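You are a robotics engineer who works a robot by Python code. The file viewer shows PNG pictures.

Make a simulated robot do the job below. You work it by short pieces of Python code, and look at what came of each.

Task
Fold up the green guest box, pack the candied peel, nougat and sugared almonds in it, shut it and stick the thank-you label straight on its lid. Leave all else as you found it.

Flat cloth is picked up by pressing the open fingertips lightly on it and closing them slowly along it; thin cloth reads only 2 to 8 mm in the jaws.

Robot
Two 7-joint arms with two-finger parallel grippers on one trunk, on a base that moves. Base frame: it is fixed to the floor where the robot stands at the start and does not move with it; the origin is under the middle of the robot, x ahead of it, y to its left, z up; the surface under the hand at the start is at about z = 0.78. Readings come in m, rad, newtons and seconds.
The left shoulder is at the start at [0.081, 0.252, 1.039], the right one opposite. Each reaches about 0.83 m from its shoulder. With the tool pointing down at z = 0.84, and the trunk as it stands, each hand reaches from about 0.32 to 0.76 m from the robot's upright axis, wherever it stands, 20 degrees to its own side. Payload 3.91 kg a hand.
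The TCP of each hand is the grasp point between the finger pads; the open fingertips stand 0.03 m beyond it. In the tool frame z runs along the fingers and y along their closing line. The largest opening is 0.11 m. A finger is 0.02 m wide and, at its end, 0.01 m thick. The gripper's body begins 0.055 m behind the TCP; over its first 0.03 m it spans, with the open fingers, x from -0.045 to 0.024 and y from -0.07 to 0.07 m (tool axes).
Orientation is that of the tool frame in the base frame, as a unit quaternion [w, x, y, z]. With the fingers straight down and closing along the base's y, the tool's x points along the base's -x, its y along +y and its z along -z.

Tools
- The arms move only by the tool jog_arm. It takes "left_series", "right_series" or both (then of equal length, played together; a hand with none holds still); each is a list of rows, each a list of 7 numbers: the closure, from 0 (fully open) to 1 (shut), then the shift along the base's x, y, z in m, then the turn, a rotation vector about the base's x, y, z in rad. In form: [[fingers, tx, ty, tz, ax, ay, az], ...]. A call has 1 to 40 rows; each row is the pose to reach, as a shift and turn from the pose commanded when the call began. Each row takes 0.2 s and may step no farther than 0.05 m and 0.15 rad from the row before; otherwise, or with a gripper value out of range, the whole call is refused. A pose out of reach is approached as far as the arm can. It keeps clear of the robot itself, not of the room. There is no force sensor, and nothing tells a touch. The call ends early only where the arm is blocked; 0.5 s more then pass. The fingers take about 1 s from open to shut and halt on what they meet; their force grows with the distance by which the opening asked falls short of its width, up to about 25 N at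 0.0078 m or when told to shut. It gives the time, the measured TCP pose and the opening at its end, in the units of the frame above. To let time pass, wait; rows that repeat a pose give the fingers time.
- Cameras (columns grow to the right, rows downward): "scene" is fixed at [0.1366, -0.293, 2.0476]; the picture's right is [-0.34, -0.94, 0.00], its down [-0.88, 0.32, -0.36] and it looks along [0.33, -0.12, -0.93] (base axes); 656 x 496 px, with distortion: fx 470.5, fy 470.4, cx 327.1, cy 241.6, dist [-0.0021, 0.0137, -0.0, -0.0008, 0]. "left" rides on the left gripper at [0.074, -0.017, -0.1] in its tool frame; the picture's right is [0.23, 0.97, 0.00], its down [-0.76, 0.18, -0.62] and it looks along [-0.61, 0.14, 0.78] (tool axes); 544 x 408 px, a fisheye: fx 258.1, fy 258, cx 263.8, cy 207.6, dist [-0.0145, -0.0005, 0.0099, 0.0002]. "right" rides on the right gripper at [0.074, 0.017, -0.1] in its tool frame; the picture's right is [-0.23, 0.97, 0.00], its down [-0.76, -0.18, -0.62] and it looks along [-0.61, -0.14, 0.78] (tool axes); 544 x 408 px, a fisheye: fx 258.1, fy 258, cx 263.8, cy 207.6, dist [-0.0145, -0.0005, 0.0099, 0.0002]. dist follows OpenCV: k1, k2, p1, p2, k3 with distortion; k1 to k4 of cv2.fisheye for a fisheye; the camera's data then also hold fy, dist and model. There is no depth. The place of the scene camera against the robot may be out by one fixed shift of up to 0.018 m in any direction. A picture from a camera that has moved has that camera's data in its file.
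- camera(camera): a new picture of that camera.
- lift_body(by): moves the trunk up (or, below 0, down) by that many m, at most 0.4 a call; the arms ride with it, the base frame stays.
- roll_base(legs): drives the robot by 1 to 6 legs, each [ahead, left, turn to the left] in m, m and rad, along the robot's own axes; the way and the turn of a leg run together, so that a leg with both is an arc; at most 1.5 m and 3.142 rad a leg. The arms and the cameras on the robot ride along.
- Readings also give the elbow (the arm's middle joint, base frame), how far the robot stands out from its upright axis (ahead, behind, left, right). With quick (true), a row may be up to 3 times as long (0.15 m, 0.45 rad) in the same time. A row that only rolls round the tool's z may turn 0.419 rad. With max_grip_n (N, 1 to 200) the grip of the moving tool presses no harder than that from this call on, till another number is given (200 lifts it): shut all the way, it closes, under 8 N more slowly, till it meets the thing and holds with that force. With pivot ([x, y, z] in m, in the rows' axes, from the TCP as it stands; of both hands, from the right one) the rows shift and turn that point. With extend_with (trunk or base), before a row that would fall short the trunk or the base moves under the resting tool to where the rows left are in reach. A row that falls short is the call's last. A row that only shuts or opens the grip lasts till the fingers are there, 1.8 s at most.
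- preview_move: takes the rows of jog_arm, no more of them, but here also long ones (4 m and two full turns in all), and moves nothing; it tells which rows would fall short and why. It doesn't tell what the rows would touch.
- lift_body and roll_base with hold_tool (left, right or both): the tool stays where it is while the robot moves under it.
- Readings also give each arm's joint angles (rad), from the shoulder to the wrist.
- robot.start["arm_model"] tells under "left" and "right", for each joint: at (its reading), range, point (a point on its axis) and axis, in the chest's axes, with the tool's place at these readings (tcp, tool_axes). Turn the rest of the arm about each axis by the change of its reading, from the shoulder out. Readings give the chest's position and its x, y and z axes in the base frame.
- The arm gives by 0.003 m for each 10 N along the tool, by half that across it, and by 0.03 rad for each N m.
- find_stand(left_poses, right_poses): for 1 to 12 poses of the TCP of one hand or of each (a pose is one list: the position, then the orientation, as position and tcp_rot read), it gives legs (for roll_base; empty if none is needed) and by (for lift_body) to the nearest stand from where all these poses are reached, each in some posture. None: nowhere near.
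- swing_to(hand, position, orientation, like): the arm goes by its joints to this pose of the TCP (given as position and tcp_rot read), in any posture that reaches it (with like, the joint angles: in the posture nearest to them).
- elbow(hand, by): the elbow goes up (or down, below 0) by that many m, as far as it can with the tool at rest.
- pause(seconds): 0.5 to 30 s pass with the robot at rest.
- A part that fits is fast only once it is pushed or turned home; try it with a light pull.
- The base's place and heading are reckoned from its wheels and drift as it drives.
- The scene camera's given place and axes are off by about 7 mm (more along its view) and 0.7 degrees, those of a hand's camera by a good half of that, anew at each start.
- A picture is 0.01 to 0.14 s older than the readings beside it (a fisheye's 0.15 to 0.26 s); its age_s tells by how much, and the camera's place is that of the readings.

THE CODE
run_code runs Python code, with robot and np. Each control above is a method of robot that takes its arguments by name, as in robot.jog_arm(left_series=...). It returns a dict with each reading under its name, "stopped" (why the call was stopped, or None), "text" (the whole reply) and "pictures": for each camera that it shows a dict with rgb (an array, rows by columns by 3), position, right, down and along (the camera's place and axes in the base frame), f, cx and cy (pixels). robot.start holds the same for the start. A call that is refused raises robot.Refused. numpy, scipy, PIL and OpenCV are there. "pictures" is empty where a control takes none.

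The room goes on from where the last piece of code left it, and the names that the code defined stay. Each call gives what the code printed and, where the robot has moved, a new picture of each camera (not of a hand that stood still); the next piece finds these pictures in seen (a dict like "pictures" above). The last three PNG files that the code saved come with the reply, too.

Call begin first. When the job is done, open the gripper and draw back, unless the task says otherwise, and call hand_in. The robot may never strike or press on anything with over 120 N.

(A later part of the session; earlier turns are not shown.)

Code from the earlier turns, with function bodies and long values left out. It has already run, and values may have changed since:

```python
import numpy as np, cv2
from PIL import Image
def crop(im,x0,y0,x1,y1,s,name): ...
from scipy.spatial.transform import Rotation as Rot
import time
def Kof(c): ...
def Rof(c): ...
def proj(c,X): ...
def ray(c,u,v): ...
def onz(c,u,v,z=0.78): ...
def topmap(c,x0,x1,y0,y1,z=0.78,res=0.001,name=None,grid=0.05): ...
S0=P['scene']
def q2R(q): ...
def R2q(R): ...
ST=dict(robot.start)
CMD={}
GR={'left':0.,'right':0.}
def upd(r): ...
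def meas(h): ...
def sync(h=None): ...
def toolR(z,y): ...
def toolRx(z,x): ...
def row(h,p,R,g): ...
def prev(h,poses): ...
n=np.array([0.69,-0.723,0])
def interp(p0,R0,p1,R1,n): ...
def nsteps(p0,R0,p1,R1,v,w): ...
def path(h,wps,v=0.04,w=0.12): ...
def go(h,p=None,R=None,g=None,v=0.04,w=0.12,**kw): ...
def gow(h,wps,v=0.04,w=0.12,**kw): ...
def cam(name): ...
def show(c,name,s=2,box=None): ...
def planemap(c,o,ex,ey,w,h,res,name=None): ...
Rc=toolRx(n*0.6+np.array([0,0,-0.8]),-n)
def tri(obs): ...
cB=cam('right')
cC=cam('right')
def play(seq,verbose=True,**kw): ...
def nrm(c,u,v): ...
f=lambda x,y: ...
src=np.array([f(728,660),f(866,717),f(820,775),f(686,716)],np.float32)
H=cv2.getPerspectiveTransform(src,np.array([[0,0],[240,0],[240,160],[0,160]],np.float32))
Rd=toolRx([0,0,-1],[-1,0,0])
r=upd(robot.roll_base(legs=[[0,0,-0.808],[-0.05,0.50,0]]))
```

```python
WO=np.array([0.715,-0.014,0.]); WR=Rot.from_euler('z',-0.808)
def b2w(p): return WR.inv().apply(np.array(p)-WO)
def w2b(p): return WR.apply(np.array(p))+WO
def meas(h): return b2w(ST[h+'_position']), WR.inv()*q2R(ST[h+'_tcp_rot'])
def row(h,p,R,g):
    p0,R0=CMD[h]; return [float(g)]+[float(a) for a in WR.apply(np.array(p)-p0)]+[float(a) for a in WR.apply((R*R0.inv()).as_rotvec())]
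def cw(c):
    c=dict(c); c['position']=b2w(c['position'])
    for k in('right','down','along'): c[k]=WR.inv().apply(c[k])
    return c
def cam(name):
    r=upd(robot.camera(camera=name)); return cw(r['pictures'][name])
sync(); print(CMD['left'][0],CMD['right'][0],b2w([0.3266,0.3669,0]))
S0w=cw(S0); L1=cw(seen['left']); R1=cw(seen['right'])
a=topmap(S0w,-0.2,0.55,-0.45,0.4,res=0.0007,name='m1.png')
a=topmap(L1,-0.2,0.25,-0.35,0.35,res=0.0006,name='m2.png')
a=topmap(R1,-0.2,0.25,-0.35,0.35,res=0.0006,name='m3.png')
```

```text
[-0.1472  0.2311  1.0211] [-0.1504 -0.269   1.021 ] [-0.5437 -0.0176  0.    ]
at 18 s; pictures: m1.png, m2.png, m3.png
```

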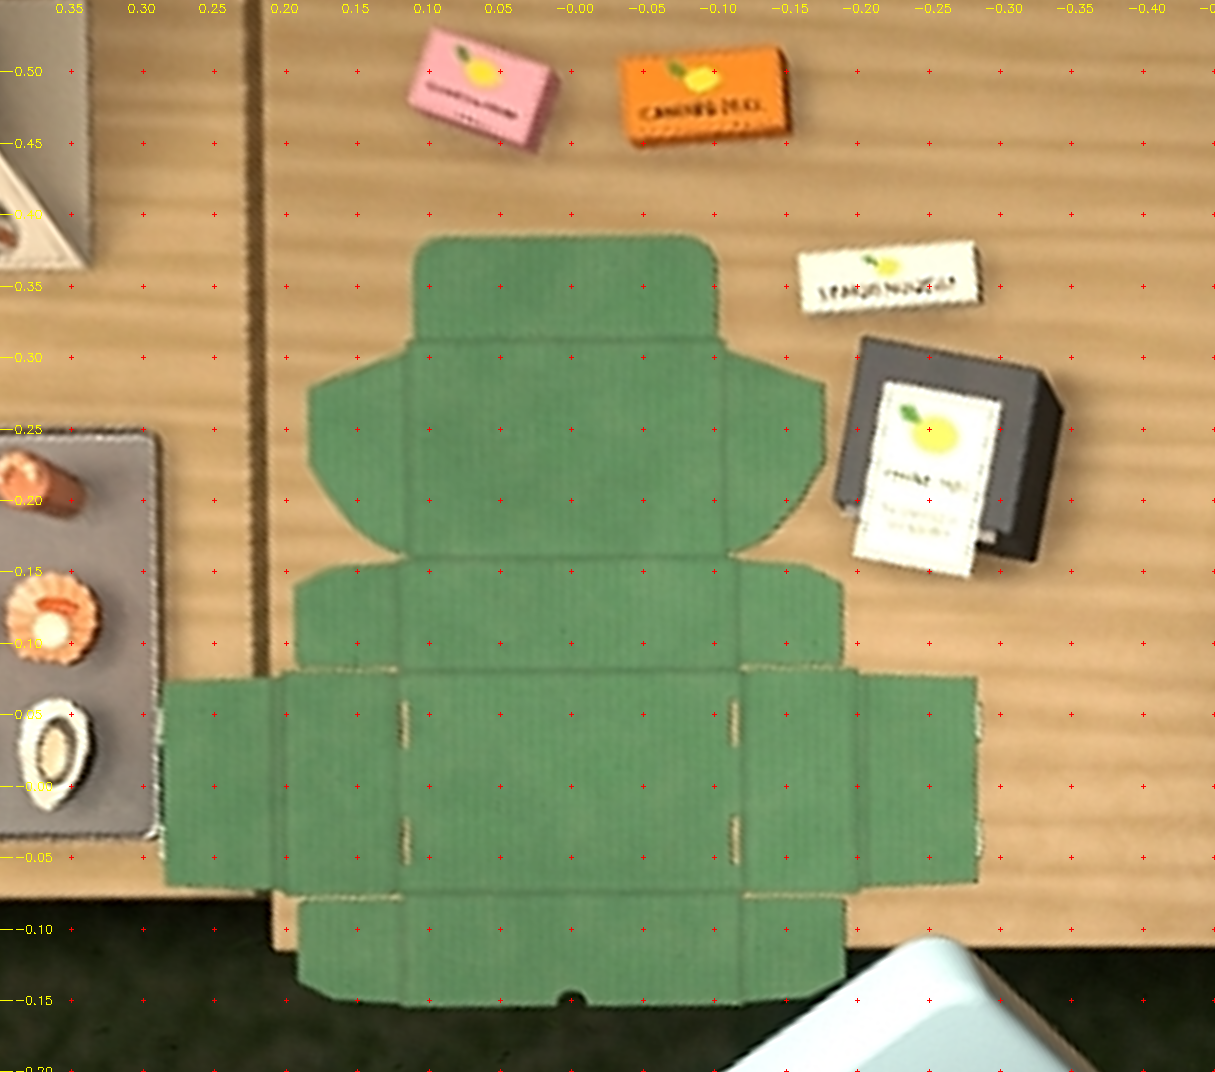

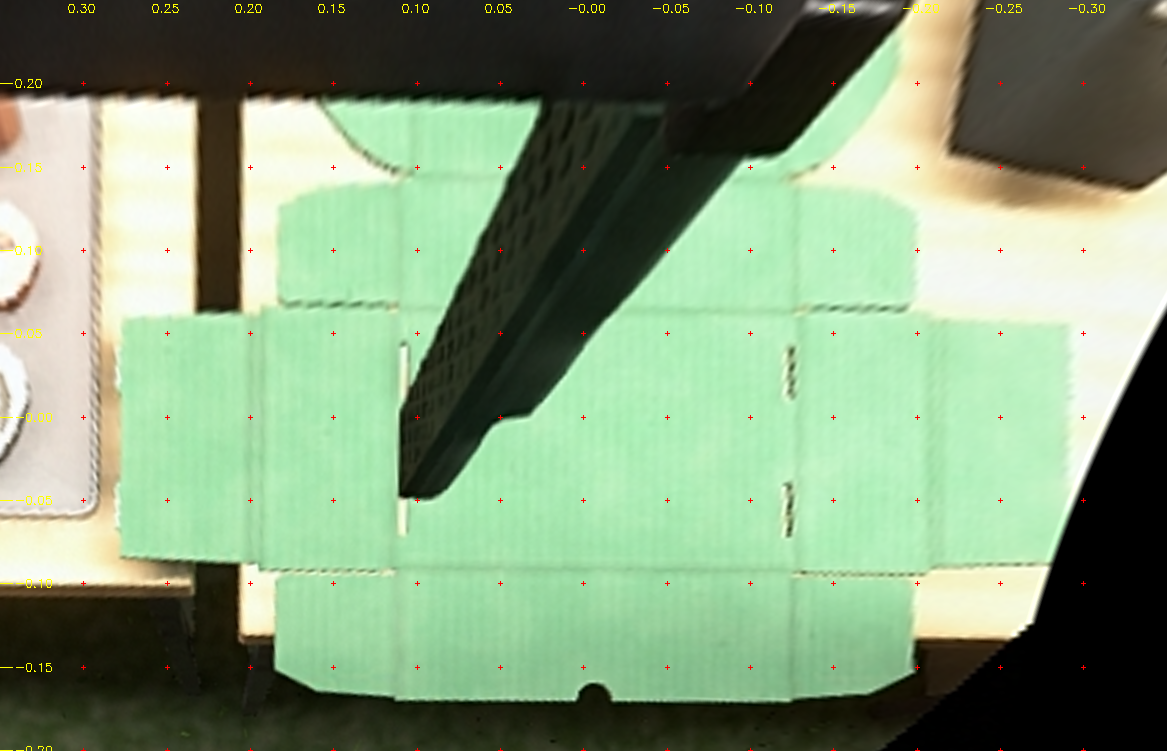

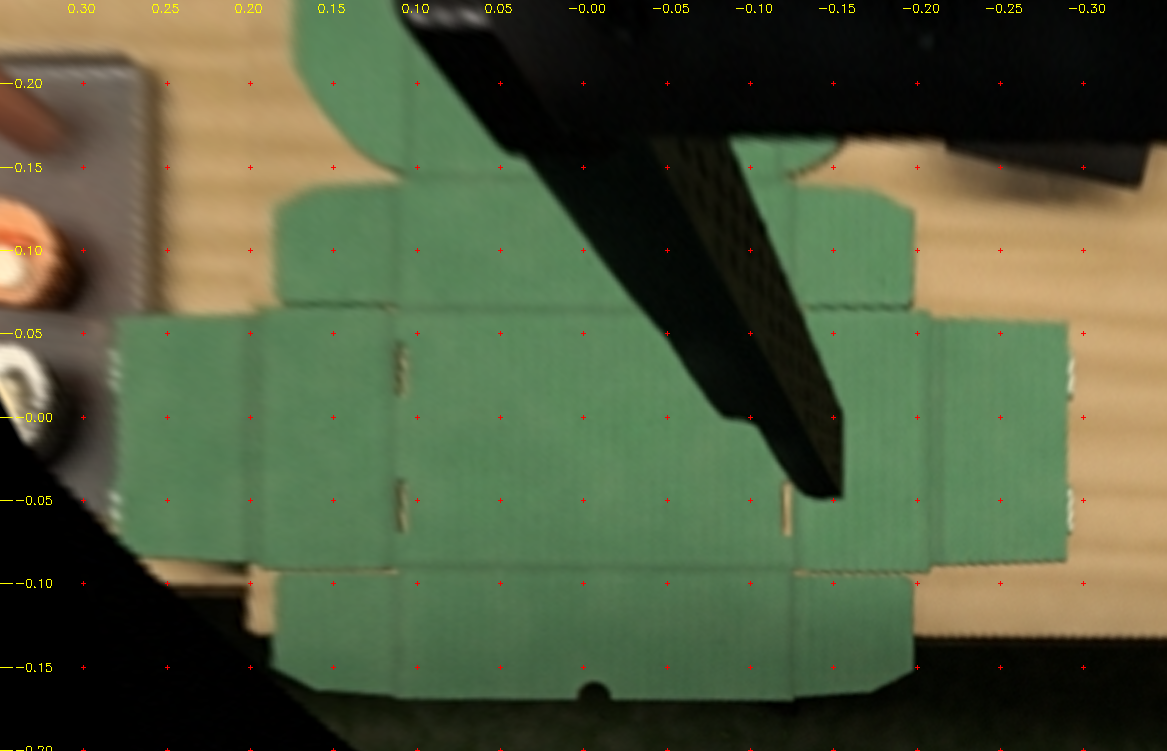

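```python
from scipy.optimize import least_squares
AM=robot.start['arm_model']
def chest():
    return b2w(ST['chest position']), WR.inv().as_matrix()@np.array(ST['chest axes']).T
def fk(h,q,ch=None):
    m=AM[h]; R=np.eye(3); t=np.zeros(3); pts=[]; axs=[]
    for i in range(7):
        a=np.array(m['axis'][i]); a/=np.linalg.norm(a); p=np.array(m['point'][i])
        pts.append(R@p+t); axs.append(R@a)
        th=q[i]-m['at'][i]; K=np.array([[0,-a[2],a[1]],[a[2],0,-a[0]],[-a[1],a[0],0]])
        Ri=np.eye(3)+np.sin(th)*K+(1-np.cos(th))*K@K
        t=t+R@(p-Ri@p); R=R@Ri
    cp,cR=ch or chest()
    return cR@(R@np.array(m['tcp'])+t)+cp, cR@R@np.array(m['tool_axes']).T, np.array(pts)@cR.T+cp, np.array(axs)@cR.T
for h in('left','right'):
    p,R,pts,ax=fk(h,ST[h+'_joint angles']); print(p,meas(h)[0],(Rot.from_matrix(R)*meas(h)[1].inv()).magnitude()); print(pts, b2w(ST[h+'_elbow']))
def ik(h,p,R,q0,wq=0.002,ch=None,mid=0.0):
    lo,hi=np.array(AM[h]['range']).T; lo=lo+0.03; hi=hi-0.03; Rm=R.as_matrix(); ch=ch or chest()
    q0=np.clip(q0,lo+1e-4,hi-1e-4)
    def f(q):
        a,B,_,_=fk(h,q,ch); E=B@Rm.T
        return np.r_[a-p,0.1*(B-Rm).ravel(),wq*(q-q0),mid*((q-(lo+hi)/2)/((hi-lo)/2))**3]
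    s=least_squares(f,q0,bounds=(lo,hi),max_nfev=60)
    a,B,pts,_=fk(h,s.x,ch)
    return s.x,np.linalg.norm(a-p),(Rot.from_matrix(B)*R.inv()).magnitude(),pts
def iks(h,p,R,N=16,ch=None):
    lo,hi=np.array(AM[h]['range']).T; rng=np.random.default_rng(0); out=[]
    for i in range(N):
        q,e,a,pts=ik(h,np.array(p),R,rng.uniform(lo,hi),wq=0.0002,ch=ch,mid=0.003)
        if e<0.003 and a<0.03 and not any(np.abs(q-o[0]).max()<0.3 for o in out): out.append((q,pts[3],np.minimum(q-lo,hi-q).min()))
    out.sort(key=lambda o:-o[2])
    for o in out: print(np.round(o[0],2),'elbow',np.round(o[1],2),'margin',round(o[2],2))
    return out
t0=time.time(); o=iks('left',[-0.013,0.0,0.82],Rd); print(time.time()-t0); o=iks('right',[-0.013,0.0,0.82],Rd)
```

```text
[-0.1471  0.2307  1.0213] [-0.1472  0.2311  1.0211] 0.0037006853717222988
[[-0.4651  0.1666  1.0381]
 [-0.4645  0.2366  1.0381]
 [-0.4077  0.3181  1.0485]
 [-0.2548  0.492   1.0878]
 [-0.2031  0.4166  1.1346]
 [-0.1467  0.2306  1.2113]
 [-0.1468  0.2307  1.1563]] [-0.2538  0.4908  1.089 ]
[-0.1496 -0.2688  1.0205] [-0.1504 -0.269   1.021 ] 0.0023517800543177564
[[-0.4683 -0.1974  1.0383]
 [-0.469  -0.2674  1.0384]
 [-0.445  -0.3372  1.1056]
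 [-0.3624 -0.487   1.2666]
 [-0.2808 -0.4247  1.2618]
 [-0.1506 -0.2696  1.2105]
 [-0.1503 -0.2694  1.1555]] [-0.3627 -0.486   1.2663]
[ 2.19  0.23 -1.7   1.49 -1.53  1.45 -1.88] elbow [-0.13  0.28  1.04] margin 0.55
[ 2.16  0.24 -1.66  1.49  1.58 -1.48  1.27] elbow [-0.13  0.28  1.04] margin 0.52
2.211585283279419
[ 2.18  0.12 -1.69  1.39 -1.53  1.46 -1.88] elbow [-0.14 -0.28  1.04] margin 0.52
[ 2.15  0.13 -1.65  1.39  1.58 -1.49  1.26] elbow [-0.14 -0.28  1.03] margin 0.52
[ 2.53 -0.01 -2.19  1.39  2.11 -1.07  1.14] elbow [-0.15 -0.24  1.14] margin 0.37
at 18 s; pictures: none, as the robot has not moved
```

```python
def Rz(a): return Rot.from_euler('z',a,degrees=True)
def Rx(a): return Rot.from_euler('x',a,degrees=True)
def Ry(a): return Rot.from_euler('y',a,degrees=True)
def tip(h,m=True):
    p,R=meas(h) if m else CMD[h]; return p+R.apply([0,0,0.03])
def T(tp,R): return np.array(tp,float)-R.apply([0,0,0.03])
def J(): print('L',np.array(ST['left_joint angles']),b2w(ST['left_elbow']),'\nR',np.array(ST['right_joint angles']),b2w(ST['right_elbow']))
go('left',T([-0.013,0.03,0.83],Rd),Rd,1.0)
Rv=Rx(25)*Rz(70)*Rd
print(Rv.as_matrix())
prev('right',[(np.array([-0.06,-0.16,0.90]),Rv)])
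J()
```

```text
left at [-0.0134  0.0281  0.8609] err mm [-0.4 -1.9  0.9] ang [0.    0.004 0.002] open 0.0
[[-0.342  -0.9397  0.    ]
 [-0.8517  0.31    0.4226]
 [-0.3971  0.1445 -0.9063]]
right hand would fall short: row 1 (row 1: joint 7 at its end (1 is at the shoulder); short by 0.031 m and 0.209 rad; another posture of the arm reaches the last pose; with extend_with the robot looks for a place from which the rows are in reach)
L [ 2.176  0.323 -1.566  1.557  1.595 -1.583  1.244] [-0.1396  0.309   1.0483] 
R [ 0.232  2.372  0.665  2.136 -0.85   1.312 -2.258] [-0.3621 -0.4868  1.2677]
at 21 s; pictures: scene, left
```

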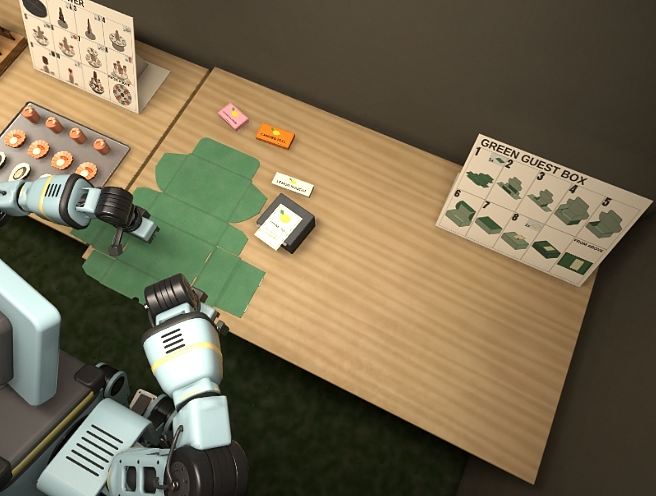

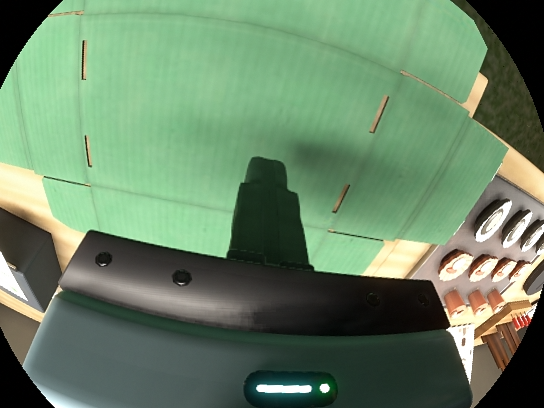

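```python
def swing(h,p,R,like):
    r=upd(robot.swing_to(hand=h,position=[float(a) for a in w2b(p)],orientation=R2q(WR*R),like=[float(a) for a in like])); sync(h)
    if r['stopped']: print(r['text'])
    print(h,meas(h)[0],np.array(ST[h+'_joint angles'])); return r
q,e,a,pts=ik('right',np.array([-0.12,-0.30,1.0]),Rd,[2.2,0.7,-1.4,1.9,1.8,-1.7,1.27]); print(q,e,a,pts[3])
r=swing('right',[-0.12,-0.30,1.0],Rd,q); J()
prev('right',[(np.array([-0.06,-0.16,0.90]),Rv)])
```

```text
[ 2.3362  1.0341 -1.2972  2.0625  1.867  -1.8981  1.0819] 6.888329184954597e-06 4.532204330601255e-05 [-0.2806 -0.5408  1.0831]
right [-0.1201 -0.2998  0.9992] [ 2.332  1.033 -1.304  2.065  1.857 -1.892  1.08 ]
L [ 2.169  0.325 -1.567  1.555  1.59  -1.58   1.241] [-0.1414  0.3107  1.048 ] 
R [ 2.332  1.033 -1.304  2.065  1.857 -1.892  1.08 ] [-0.2813 -0.5422  1.087 ]
every row is in reach
at 27 s; pictures: scene, right
```

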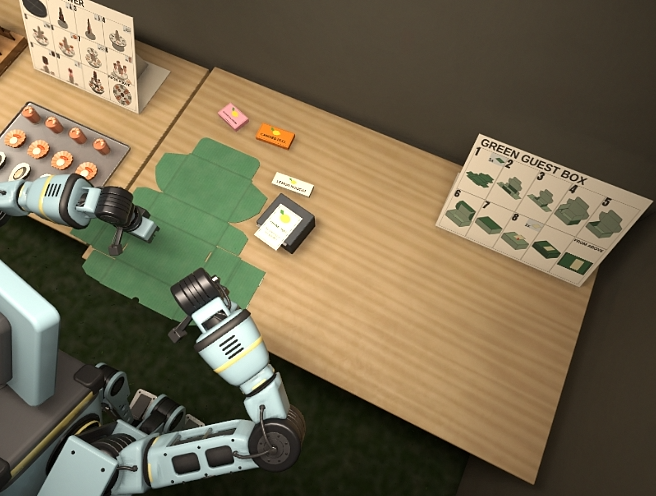

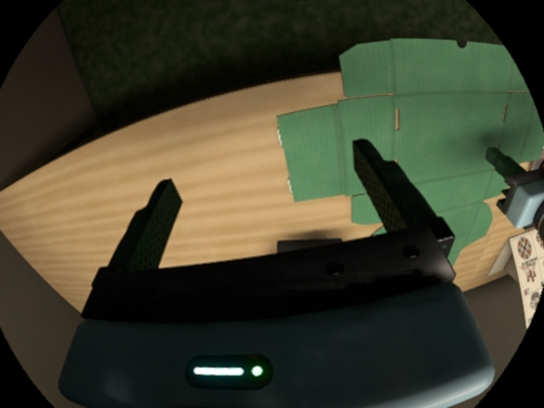

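```python
go('left',[-0.05,0.06,1.08],Rd,0.0)
Rh=toolRx([0,1,0],[-1,0,0])
prev('right',[(np.array([-0.06,-0.1,0.96]),Rh),(np.array([-0.06,0.06,0.96]),Rh)])
gow('right',[([-0.06,-0.1,0.96],Rh,1.0),([-0.06,0.06,0.96],Rh,1.0)]); c1=cam('left'); J()
planemap(c1,[0.02,0.12,0.96+0.005],[0,-1,0],[-1,0,0],0.33,0.22,0.0003,'a.png');
```

```text
left at [-0.0506  0.0598  1.0822] err mm [-0.6 -0.2  2.2] ang [ 0.003  0.003 -0.   ] open 0.1099
every row is in reach
right at [-0.0597  0.0579  0.959 ] err mm [ 0.3 -2.1 -1. ] ang [ 0.002 -0.004  0.005] open 0.0001
L [ 2.56   0.361 -1.421  1.506  1.946 -1.878  1.241] [-0.1701  0.3241  1.17  ] 
R [ 1.667  0.487 -1.197  1.819  2.253 -0.433  0.536] [-0.1951 -0.4001  0.9045]
at 33 s; pictures: scene, right, left, a.png
```

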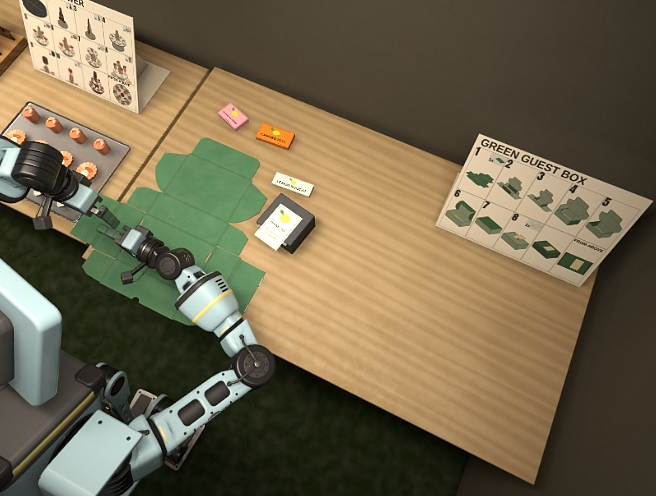

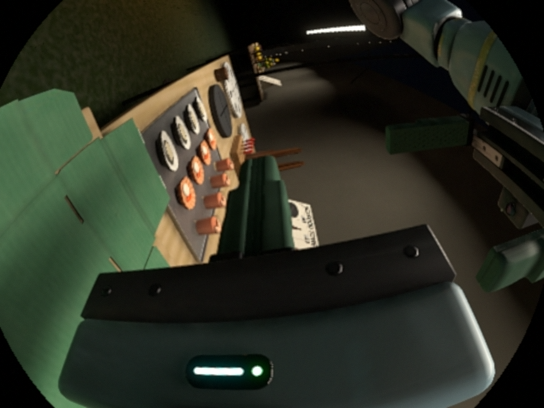

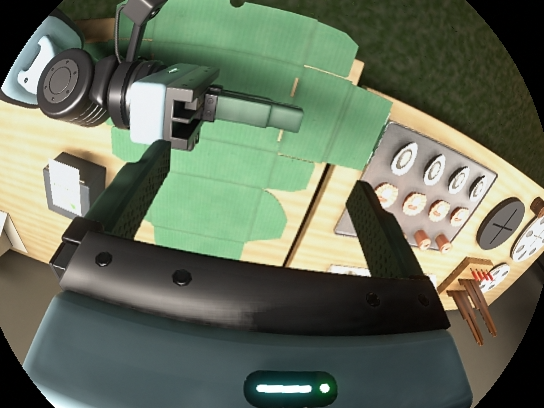

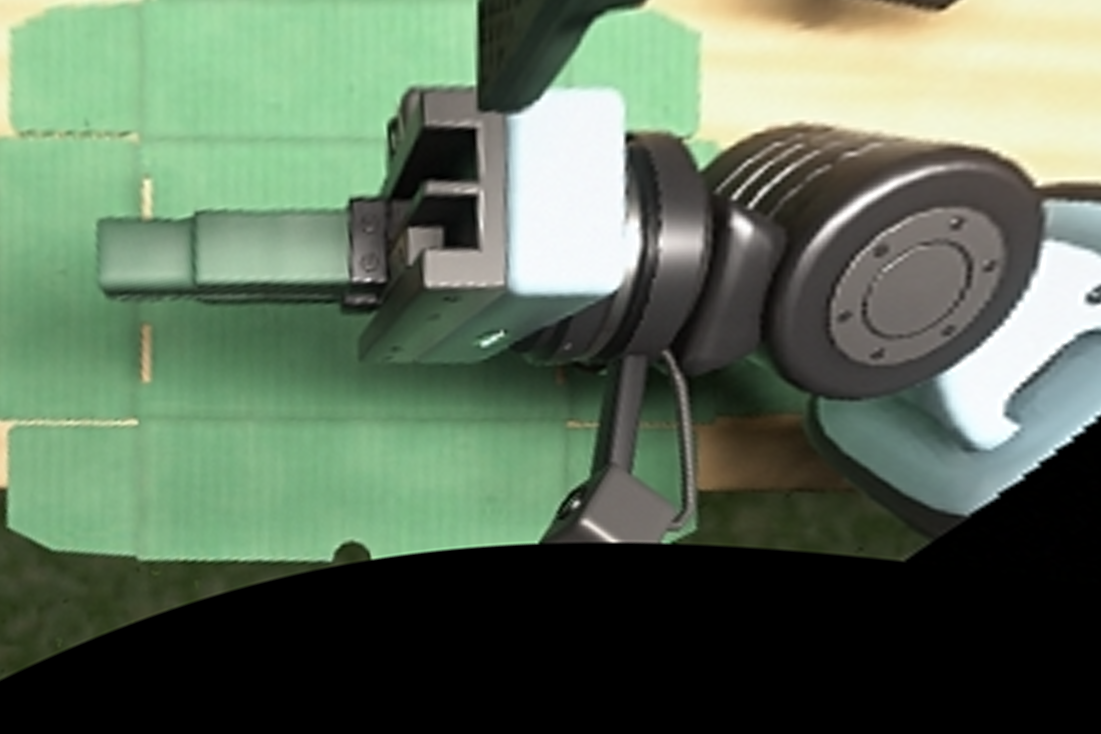

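```python
Rh2=toolRx([0,1,0],[0,0,-1])
go('right',[-0.07,0.02,0.96],Rh2,1.0); c1=cam('left'); J()
planemap(c1,[0.02,0.08,0.96+0.01],[0,-1,0],[-1,0,0],0.25,0.17,0.00025,'a.png');
r=upd(robot.elbow(hand='right',by=0.1)); J()
```

```text
right at [-0.0704  0.021   0.9607] err mm [-0.4  1.   0.7] ang [-0.001  0.002 -0.002] open 0.0001
L [ 2.564  0.361 -1.419  1.504  1.948 -1.88   1.241] [-0.1701  0.3222  1.1704] 
R [ 1.417  0.489 -0.873  1.915  1.936 -0.656 -0.81 ] [-0.232  -0.4078  0.8478]
L [ 2.562  0.361 -1.419  1.504  1.946 -1.88   1.241] [-0.1682  0.3258  1.1695] 
R [ 1.812  0.649 -1.382  1.915  2.69  -0.353 -1.368] [-0.2032 -0.4501  0.9472]
at 38 s; pictures: scene, right, a.png
```

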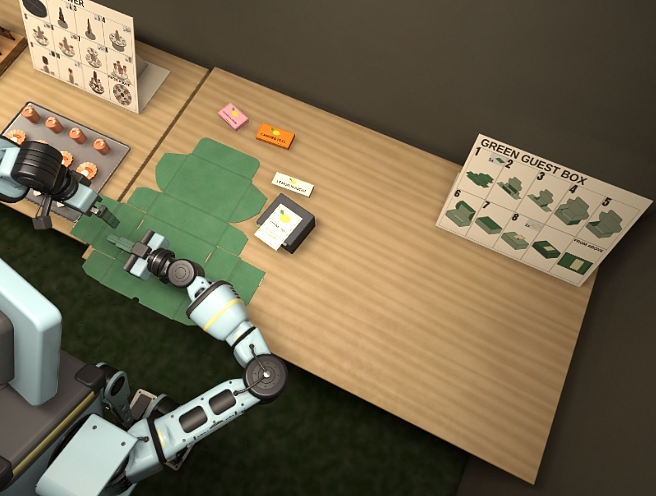

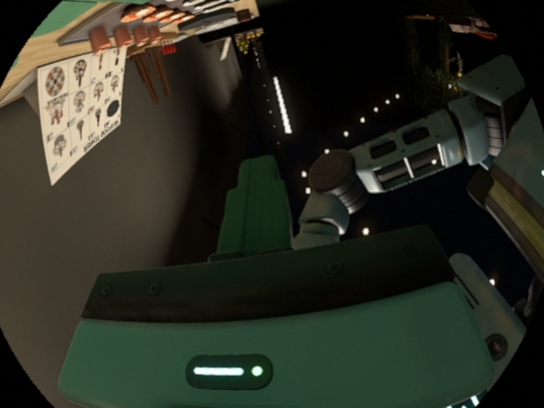

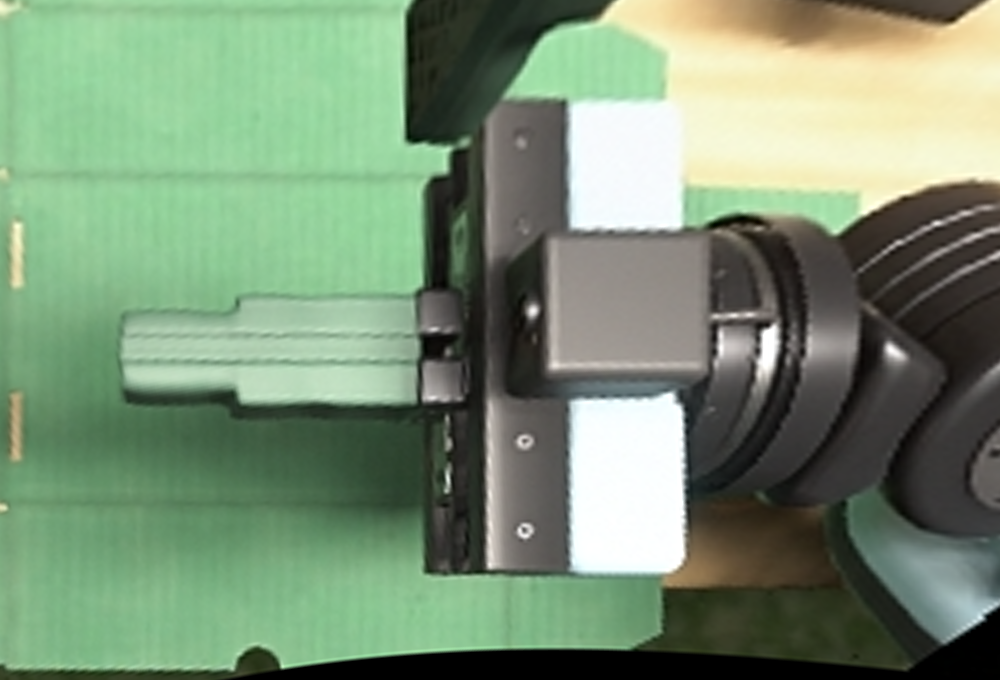

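```python
gow('right',[([-0.12,-0.15,1.0],Rx(40)*Rd),([-0.20,-0.25,0.98],Rd)]); J()
go('left',T([0.02,0.04,0.80],Rd),Rd,0.5); J()
for z in [0.79,0.786,0.784,0.782,0.780,0.778]:
    go('left',T([0.02,0.04,z],Rd),Rd,0.5,v=0.004); print('   cmd',z,'tip',tip('left'))
```

```text
right at [-0.1997 -0.2502  0.9823] err mm [ 0.3 -0.2  2.3] ang [ 0.003 -0.001  0.001] open 0.0001
L [ 2.562  0.361 -1.419  1.504  1.946 -1.88   1.241] [-0.1699  0.3237  1.1686] 
R [ 2.679  1.033 -1.642  2.358  2.028 -1.646  1.325] [-0.2981 -0.5404  1.1324]
left at [0.0198 0.0391 0.8304] err mm [-0.2 -0.9  0.4] ang [0.005 0.004 0.002] open 0.0547
L [ 2.192  0.298 -1.662  1.422  1.614 -1.501  1.131] [-0.1376  0.3015  1.0435] 
R [ 2.688  1.03  -1.637  2.353  2.039 -1.653  1.323] [-0.2946 -0.5401  1.134 ]
left at [0.0202 0.0379 0.8217] err mm [ 0.2 -2.1  1.7] ang [0.003 0.003 0.002] open 0.0547
   cmd 0.79 tip [0.0201 0.038  0.7917]
left at [0.0205 0.0377 0.8174] err mm [ 0.5 -2.3  1.4] ang [0.005 0.004 0.002] open 0.0547
   cmd 0.786 tip [0.0204 0.0378 0.7874]
left at [0.0193 0.0389 0.8153] err mm [-0.7 -1.1  1.3] ang [0.003 0.003 0.002] open 0.0547
   cmd 0.784 tip [0.0192 0.039  0.7853]
left at [0.0198 0.0385 0.8128] err mm [-0.2 -1.5  0.8] ang [0.003 0.003 0.002] open 0.0547
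   cmd 0.782 tip [0.0197 0.0386 0.7828]
left at [0.0196 0.0384 0.8125] err mm [-0.4 -1.6  2.5] ang [0.004 0.002 0.002] open 0.0543
   cmd 0.78 tip [0.0196 0.0385 0.7825]
left at [0.0196 0.0384 0.8123] err mm [-0.4 -1.6  4.3] ang [0.001 0.003 0.002] open 0.0545
   cmd 0.778 tip [0.0195 0.0385 0.7823]
at 48 s; pictures: scene, right, left
```

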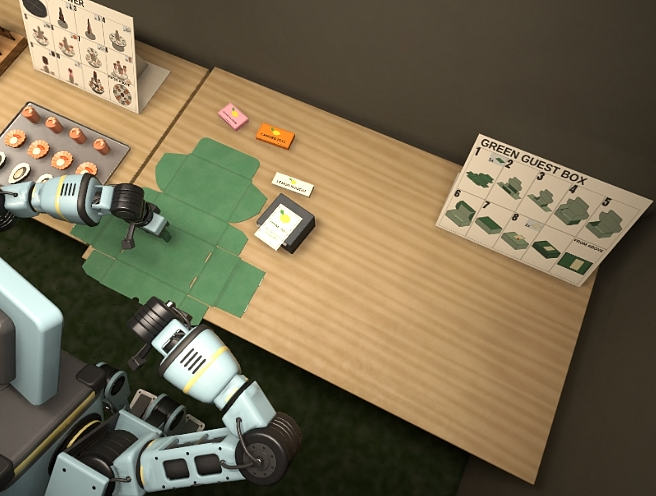

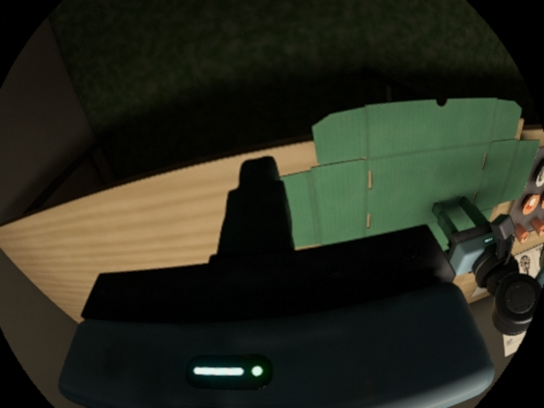

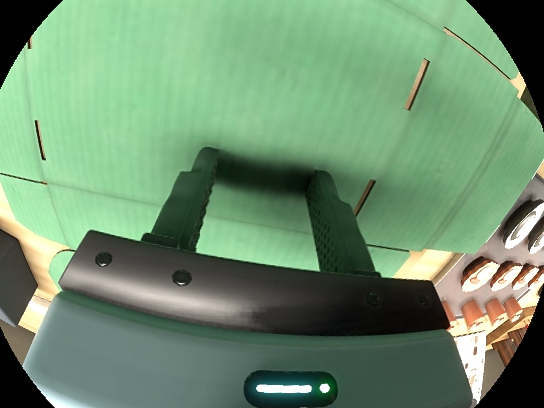

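```python
ZB=0.7825
cL=cw(seen['left'])
topmap(cL,-0.13,0.12,-0.17,0.2,z=ZB,res=0.0003,name='a.png',grid=0.02);
topmap(L1,-0.2,0.2,-0.32,0.32,z=ZB,res=0.0005,name='b.png',grid=0.02);
```

```text
at 48 s; pictures: a.png, b.png
```

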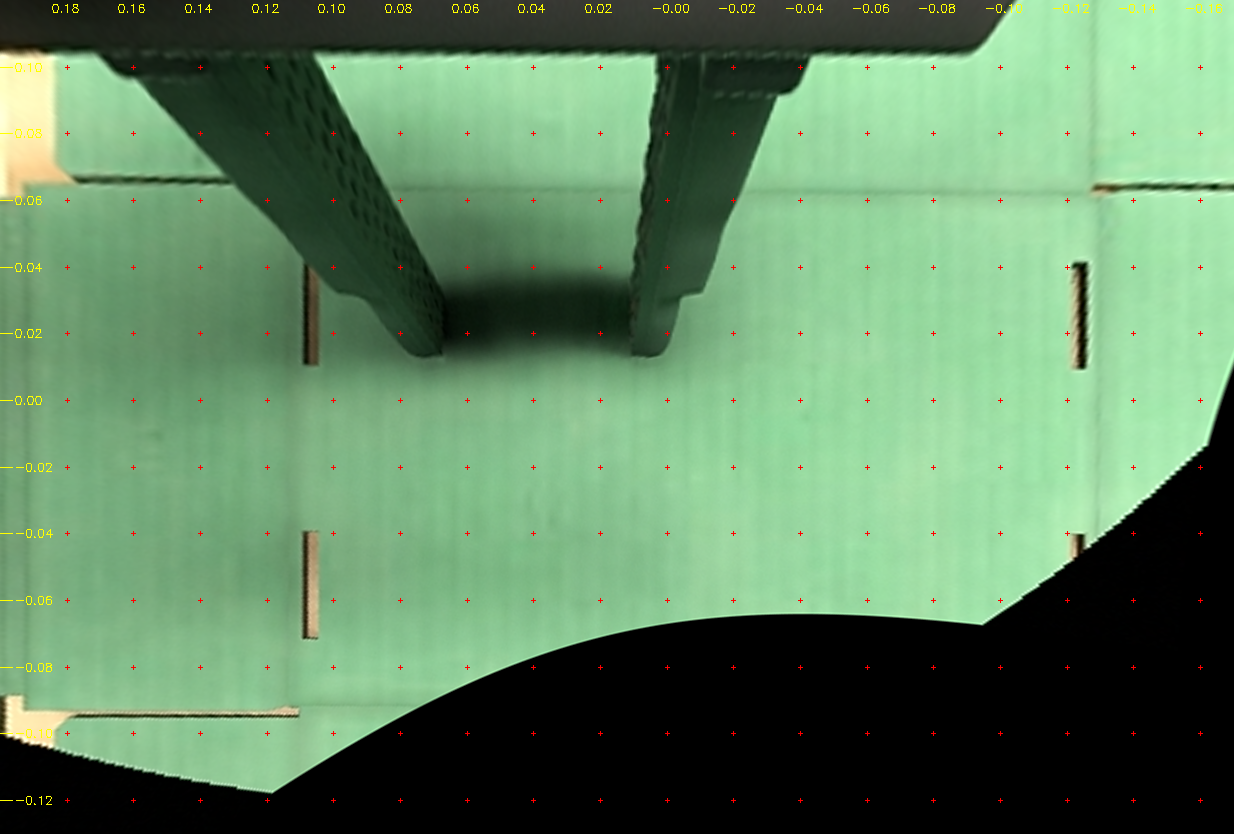

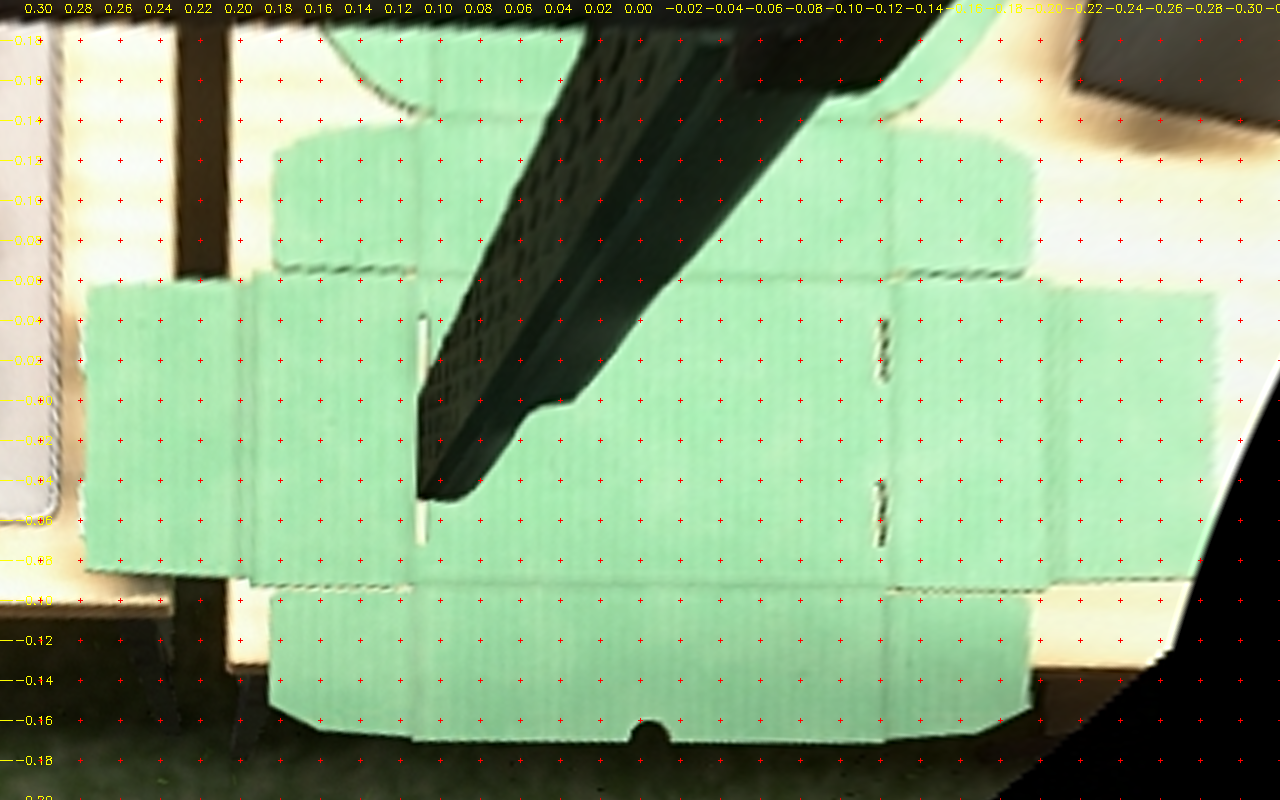

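```python
Rf=Ry(-45)*Rd
def Tc(corner,R,off): # TCP so that tool point 'off' is at corner
    return np.array(corner,float)-R.apply(off)
off=[-0.01,0,0.03]
print(Rf.apply([-1,0,0]))
wp=[(Tc([-0.20,-0.075,0.86],Rf,off),Rf),(Tc([-0.20,-0.075,0.745],Rf,off),Rf),(Tc([-0.147,-0.075,0.745],Rf,off),Rf)]
prev('right',wp)
q=np.array(ST['right_joint angles'])
for p,R in wp:
    q,e,a,pts=ik('right',p,R,q); print(q,e,a,pts[3],pts[5])
```

```text
[0.7071 0.     0.7071]
right hand would fall short: row 1, 2, 3 (row 1: joint 4 at its end (1 is at the shoulder); short by 0.154 m and 0.593 rad; another posture of the arm reaches the last pose; with extend_with the robot looks for a place from which the rows are in reach)
[ 2.4518 -0.0042 -1.8074  2.4833  1.2262 -1.8717  2.5166] 0.016180177107147826 0.1497827669357319 [-0.1481 -0.2401  1.1237] [-0.348  -0.0334  1.0114]
[ 2.2452 -0.0803 -2.2439  2.4833  0.7106 -1.8179  2.6964] 0.0015385683526456377 0.011181296207399268 [-0.1384 -0.2207  1.0442] [-0.3622 -0.0717  0.8926]
[ 2.3314  0.0304 -2.2683  2.4053  0.659  -1.633   2.567 ] 5.678454944274424e-06 8.00306513954618e-05 [-0.1372 -0.2579  1.0726] [-0.3096 -0.0749  0.8936]
at 48 s; pictures: scene
```

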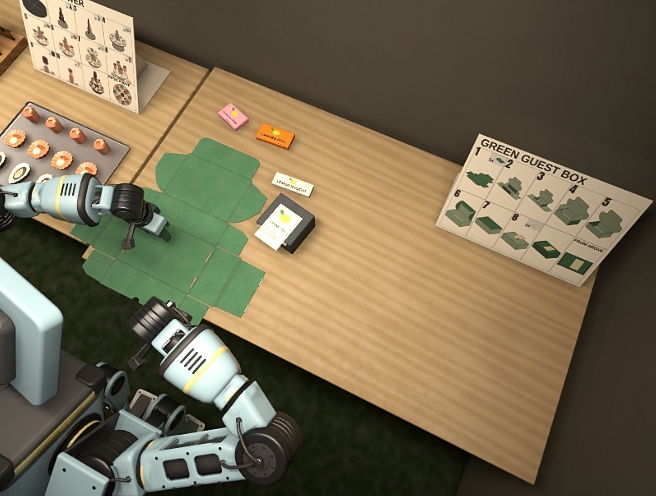

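```python
A_,B_=0.0775,0.120
BOX=dict(x=-0.0145,y=-0.008,yaw=-0.3,z=0.7813,F=0,K=0,FL=0,FR=0,KL=0,KR=0,SL=0,SR=0,RL=0,RR=0,IL=0,IR=0,lid=0,DL=0,DR=0,tuck=0)
# each panel frame: origin on hinge, u away from hinge, v along hinge, w = inner face normal
def rect(l,a,b): return [(0,a),(l,a),(l,b),(0,b)]
EAR=[(0,0.003),(0.066,0.003),(0.072,0.008),(0.072,0.061),(0.048,0.073),(0,0.077)]
DUST=[(0,0.002),(0.02,0.009),(0.038,0.022),(0.055,0.041),(0.069,0.065),(0.069,0.118),(0,0.146)]
def mir(P): return [(u,-v) for u,v in P]
TREE={ 'F':('base',(-A_,0),180,rect(0.079,-0.118,0.118)), 'K':('base',(A_,0),0,rect(0.079,-0.118,0.118)),
 'FL':('F',(0,-0.1175),-90,EAR),'FR':('F',(0,0.1175),90,mir(EAR)),'KL':('K',(0,0.1175),90,mir(EAR)),'KR':('K',(0,-0.1175),-90,EAR),
 'SL':('base',(0,B_),90,rect(0.080,-0.078,0.078)),'SR':('base',(0,-B_),-90,rect(0.080,-0.078,0.078)),
 'RL':('SL',(0.080,0),0,rect(0.007,-0.075,0.075)),'RR':('SR',(0.080,0),0,rect(0.007,-0.075,0.075)),
 'IL':('RL',(0.007,0),0,[(0,-0.075),(0.077,-0.071),(0.077,0.071),(0,0.075)]),'IR':('RR',(0.007,0),0,[(0,-0.075),(0.077,-0.071),(0.077,0.071),(0,0.075)]),
 'lid':('K',(0.079,0),0,rect(0.152,-0.111,0.111)),
 'DL':('lid',(0,0.110),90,mir(DUST)),'DR':('lid',(0,-0.110),-90,DUST),
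 'tuck':('lid',(0.152,0),0,[(0,-0.106),(0.052,-0.106),(0.066,-0.1),(0.072,-0.086),(0.072,0.086),(0.066,0.1),(0.052,0.106),(0,0.106)])}
POLY={k:np.array(v[3]) for k,v in TREE.items()}; POLY['base']=np.array([(-A_,-B_),(A_,-B_),(A_,B_),(-A_,B_)])
def rz(a): a=np.radians(a); c,s=np.cos(a),np.sin(a); return np.array([[c,-s,0],[s,c,0],[0,0,1.]])
def ry(a): a=np.radians(a); c,s=np.cos(a),np.sin(a); return np.array([[c,0,s],[0,1.,0],[-s,0,c]])
def frames(B=None,**kw):
    B=dict(B or BOX,**kw); Fr={'base':(np.array([B['x'],B['y'],B['z']]),rz(B['yaw']))}
    for k,(par,o,a,_) in TREE.items():
        p,R=Fr[par]; Fr[k]=(p+R@np.array([o[0],o[1],0]),R@rz(a)@ry(-B[k]))
    return Fr
def pp(k,u,v,w=0,**kw):
    p,R=frames(**kw)[k]; return p+R@np.array([u,v,w])
def edgepts(P,step=0.004):
    out=[]
    for a,b in zip(P,np.roll(P,-1,0)):
        m=max(2,int(np.linalg.norm(b-a)/step)); out+=[a+(b-a)*i/m for i in range(m)]
    return np.array(out)
SAMP={}
def mksamp():
  for k,Pl in POLY.items():
    e=edgepts(Pl,0.002); lo,hi=Pl.min(0),Pl.max(0)
    g=[(u,v) for u in np.arange(lo[0],hi[0],0.004) for v in np.arange(lo[1],hi[1],0.004) if cv2.pointPolygonTest(Pl.astype(np.float32),(float(u),float(v)),False)>0]
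    s=np.vstack([e,g]); SAMP[k]=np.c_[s,np.zeros(len(s))]
mksamp()
def hboxes(h,g):
    w=0.055*(1-g); cy=-0.017 if h=='left' else 0.017; o={}
    for s,nm in((1,'+'),(-1,'-')):
        f=lambda a,b:sorted([s*a,s*b])
        o['tip'+nm]=[(-.01,.01),f(w,w+.01),(0,.03)]; o['root'+nm]=[(-.011,.011),f(w,w+.0135),(-.045,0)]; o['car'+nm]=[(-.014,.014),f(w,w+.015),(-.058,-.045)]
    o['body']=[(-.045,.024),(-.06,.06),(-.11,-.055)]; o['wrist']=[(-.045,.045),(-.045,.045),(-.235,-.11)]
    o['cam']=[(.055,.10),(cy-.018,cy+.018),(-.135,-.088)]; o['brk']=[(.02,.06),(cy-.01,cy+.01),(-.135,-.115)]
    return {k:np.array(v) for k,v in o.items()}
def sdbox(P,b):
    d=np.abs(P-b.mean(1))-(b[:,1]-b[:,0])/2
    return np.linalg.norm(np.maximum(d,0),axis=1)+np.minimum(d.max(1),0)
def hpts(h,p,R,g,n=5):
    out=[]
    for k,b in hboxes(h,g).items():
        G=np.stack(np.meshgrid(*[np.linspace(b[i,0],b[i,1],n) for i in range(3)]),-1).reshape(-1,3); out.append(G)
    return R.apply(np.vstack(out))+p
def hdist(h,p,R,g,X):
    Y=R.inv().apply(X-p); return min((sdbox(Y,b).min(),k) for k,b in hboxes(h,g).items())
OBST={'table':np.array([(-0.133,0.62),(-1.2,0.205),(0.75,0.78)]),'disp':np.array([(0.13,0.29),(-0.355,-0.21),(0.78,0.87)]),'tray':np.array([(-0.06,0.24),(0.29,0.7),(0.74,0.80)])}
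def clear(h,p,R,g=None,lim=0.012,other=None,**kw):
    g=GR[h] if g is None else g; res={}
    for k,(o,Rk) in frames(**kw).items():
        d,part=hdist(h,p,R,g,SAMP[k]@Rk.T+o); d-=0.0012
        if d<lim: res[k]=(round(d*1000,1),part)
    Hp=hpts(h,p,R,g)
    for k,b in OBST.items():
        d=sdbox(Hp,b).min()
        if d<lim: res[k]=round(d*1000,1)
    h2='left' if h=='right' else 'right'; o=other or (*CMD[h2],GR[h2])
    d,part=hdist(h2,*o,Hp)
    if d<lim+0.02: res[h2]=(round(d*1000,1),part)
    return {k:(float(v[0]),v[1]) if isinstance(v,tuple) else float(v) for k,v in res.items()}
def overlay(c,name=None,s=2,only=None,box=None,gain=1.0,**kw):
    im=cv2.resize(np.clip(c['rgb']*gain,0,255).astype(np.uint8),None,fx=s,fy=s,interpolation=cv2.INTER_CUBIC)
    for k,(o,Rk) in frames(**kw).items():
        if only and k not in only: continue
        e=edgepts(POLY[k],0.004); uv=(proj(c,np.c_[e,np.zeros(len(e))]@Rk.T+o)+0.5)*s-0.5
        for u,v in uv:
            if 0<=u<im.shape[1] and 0<=v<im.shape[0]: cv2.circle(im,(int(round(u)),int(round(v))),1,(255,0,0),-1)
    if box: im=im[box[1]*s:box[3]*s,box[0]*s:box[2]*s]
    if name: Image.fromarray(im).save(name)
    return im
def cs(c):
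    c=cw(c); c['position']=c['position']+SOFF; return c
SOFF=np.array([-0.017,-0.008,0])
overlay(cs(S0),'a.png',4,box=(60,120,290,340)); overlay(L1,'b.png',3,box=(0,40,320,280));
def dirR(tilt,yaw,roll=0): return Rz(yaw)*Ry(-tilt)*Rz(roll)*Rd
Rf=dirR(55,50,-30)
print(Rf.as_matrix())
for X,z in[(-0.20,0.86),(-0.20,0.74),(-0.152,0.74)]:
    p=T([X,-0.04,z],Rf); print(clear('right',p,Rf)); q,e,a,pts=ik('right',p,Rf,ST['right_joint angles']); print(q,e,a,pts[3],pts[5])
```

```text
[[-0.7023 -0.4791  0.5265]
 [-0.0591  0.7764  0.6275]
 [-0.7094  0.4096 -0.5736]]
{}
[ 2.0495  0.7497 -1.5576  2.4833  1.0431 -0.9465  1.3928] 0.039489118557420155 0.32324401465855557 [-0.2084 -0.4749  1.0061] [-0.2253 -0.1668  1.0111]
{}
[ 1.4917  0.8018 -1.7425  2.4833 -0.062  -0.9312  1.6388] 0.016024780336572515 0.0598398717891585 [-0.2759 -0.4881  0.8742] [-0.3005 -0.1815  0.8498]
{'F': (-3.7, 'body'), 'FR': (-9.4, 'body'), 'table': 10.0}
[ 1.599   0.7896 -1.7138  2.4399  0.0839 -0.9478  1.6232] 4.415917319124539e-05 0.0009555447117191776 [-0.257  -0.4851  0.8953] [-0.2677 -0.178   0.8665]
at 48 s; pictures: a.png, b.png
```

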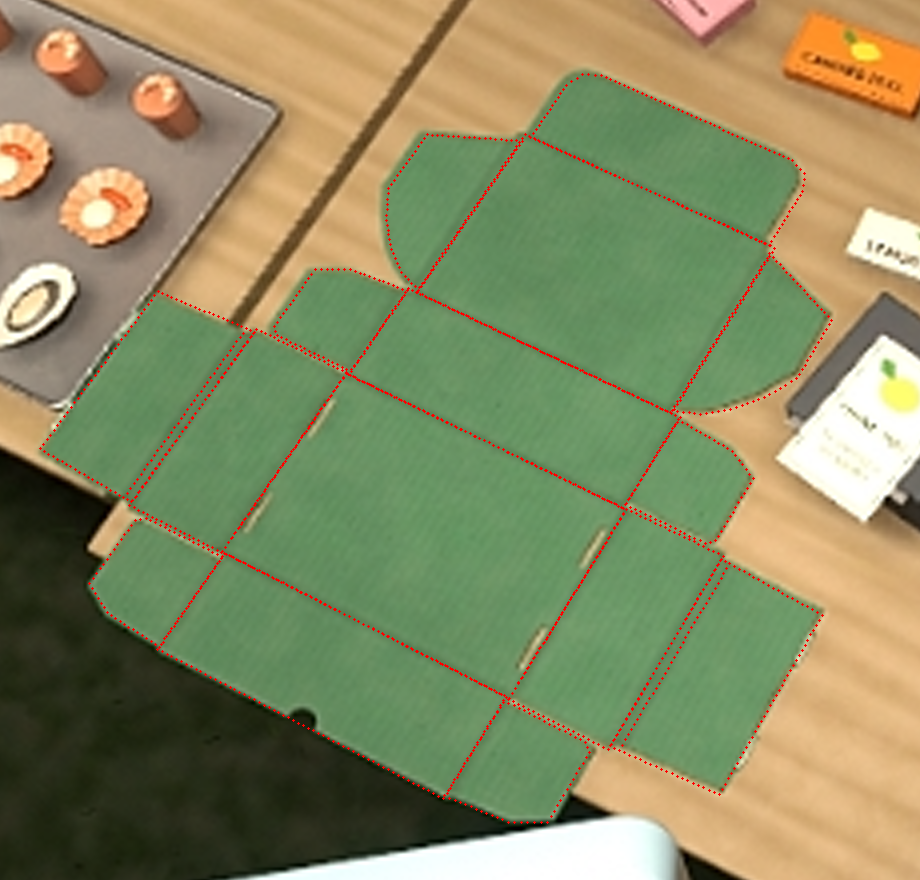

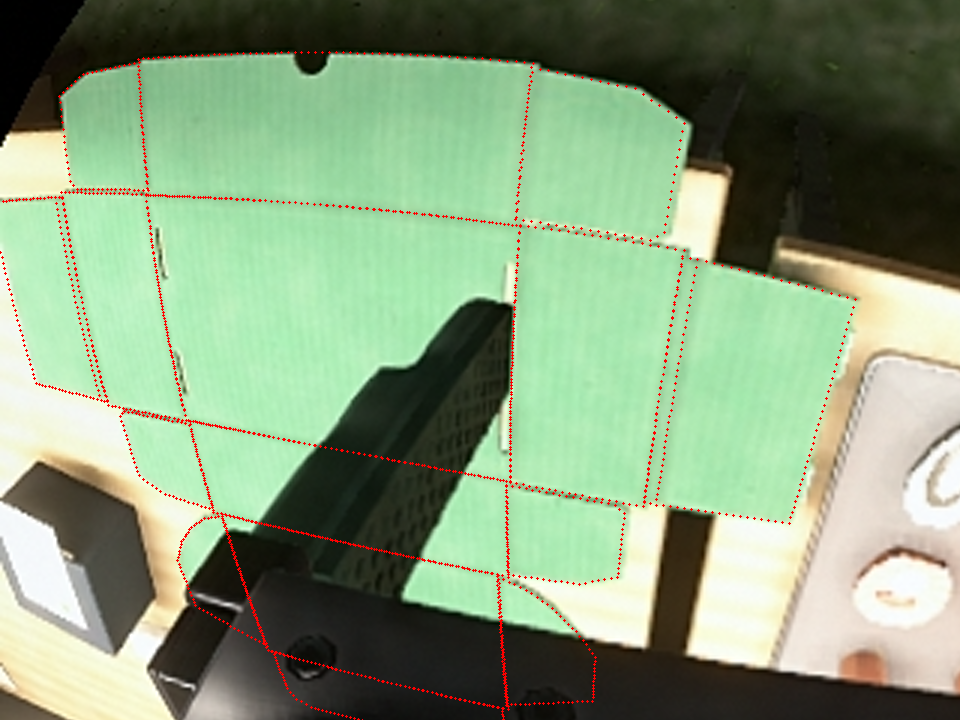

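```python
go('left',T([0.02,0.05,0.81],Rd))
r=upd(robot.lift_body(by=0.10,hold_tool='both')); print(r['text']); sync(); J(); print(chest())
for Rf in (dirR(55,50,-30),dirR(45,0,0),dirR(50,25,-15)):
  for X,z in[(-0.20,0.86),(-0.20,0.745),(-0.152,0.745)]:
    p=T([X,-0.04,z],Rf); q,e,a,pts=ik('right',p,Rf,ST['right_joint angles']); print(clear('right',p,Rf),q,round(e,4),pts[3],pts[5])
```

```text
left at [0.0201 0.0474 0.8418] err mm [ 0.1 -2.6  1.8] ang [0.    0.    0.002] open 0.0546
t: 50.8
left_position: [0.7642, 0.0055, 0.8395]
left_tcp_rot: [-0.001, 0.392, 0.92, 0.002]
left_opening: 0.0546
left_joint angles: [1.939, 0.269, -1.752, 1.297, 1.536, -1.349, 1.052]
left_elbow: [0.8227, 0.3001, 1.0989]
right_position: [0.3964, -0.0434, 0.981]
right_tcp_rot: [-0.001, 0.392, 0.92, 0.001]
right_opening: 0.0001
right_joint angles: [2.393, 1.03, -1.84, 2.396, 1.726, -1.464, 1.325]
right_elbow: [0.1181, -0.1718, 1.1979]
trunk travel left (down, up): [-0.4, 0.114]
robot x, y, heading: [0.3264, 0.3666, -0.817]
stands out: [0.618, 0.291, 0.384, 0.591]
chest position: [0.3556, 0.3375, 1.1471]
chest axes: [[0.6114, -0.6512, -0.4495], [0.7291, 0.6845, 0.0], [0.3077, -0.3277, 0.8933]]
L [ 1.939  0.269 -1.752  1.297  1.536 -1.349  1.052] [-0.1527  0.2949  1.0989] 
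R [ 2.393  1.03  -1.84   2.396  1.726 -1.464  1.325] [-0.2984 -0.5405  1.1979]
(array([-0.5024, -0.0169,  1.1471]), array([[ 0.8932,  0.0089,  0.4495],
       [-0.008 ,  1.    , -0.004 ],
       [-0.4495,  0.    ,  0.8933]]))
{} [ 1.4872  0.7935 -1.7421  2.4833  0.07   -0.9289  1.6421] 0.0149 [-0.2744 -0.4874  1.0007] [-0.2981 -0.1808  0.9746]
{} [ 1.2741  0.7493 -1.8353  2.2548 -0.2781 -0.8427  1.7551] 0.0 [-0.3037 -0.4762  0.9504] [-0.3157 -0.178   0.8715]
{'F': (-2.7, 'root-'), 'FR': (-7.4, 'body'), 'table': 7.5} [ 1.2673  0.7447 -1.7017  2.1541 -0.1192 -0.7283  1.6343] 0.0 [-0.3011 -0.4744  0.9509] [-0.2677 -0.178   0.8715]
{} [ 1.9329  0.0556 -1.9981  2.3924  0.6343 -1.938   2.3472] 0.0 [-0.1561 -0.2632  1.091 ] [-0.3554 -0.0399  1.0158]
{} [ 1.6644  0.0841 -2.1849  2.161   0.2947 -1.8327  2.2864] 0.0 [-0.1824 -0.2752  1.0005] [-0.3554 -0.0399  0.9008]
{'F': (-0.1, 'root-'), 'table': 11.9} [ 1.7114  0.1442 -2.1392  2.0836  0.3093 -1.6984  2.2003] 0.0 [-0.1767 -0.2946  1.0163] [-0.3074 -0.0399  0.9008]
{} [ 1.806   0.2879 -2.0295  2.4833  0.2027 -1.7385  2.1062] 0.0128 [-0.1724 -0.3405  1.0503] [-0.3489 -0.0932  0.9961]
{} [ 1.5425  0.3882 -2.1605  2.2686 -0.1648 -1.5179  2.061 ] 0.0 [-0.2162 -0.3743  0.9727] [-0.3526 -0.1112  0.8867]
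{'F': (0.9, 'root-'), 'table': 9.7} [ 1.5729  0.4405 -2.0746  2.186  -0.0996 -1.3669  2.0001] 0.0 [-0.2152 -0.3896  0.9853] [-0.3046 -0.1112  0.8867]
at 51 s; pictures: scene, left
```

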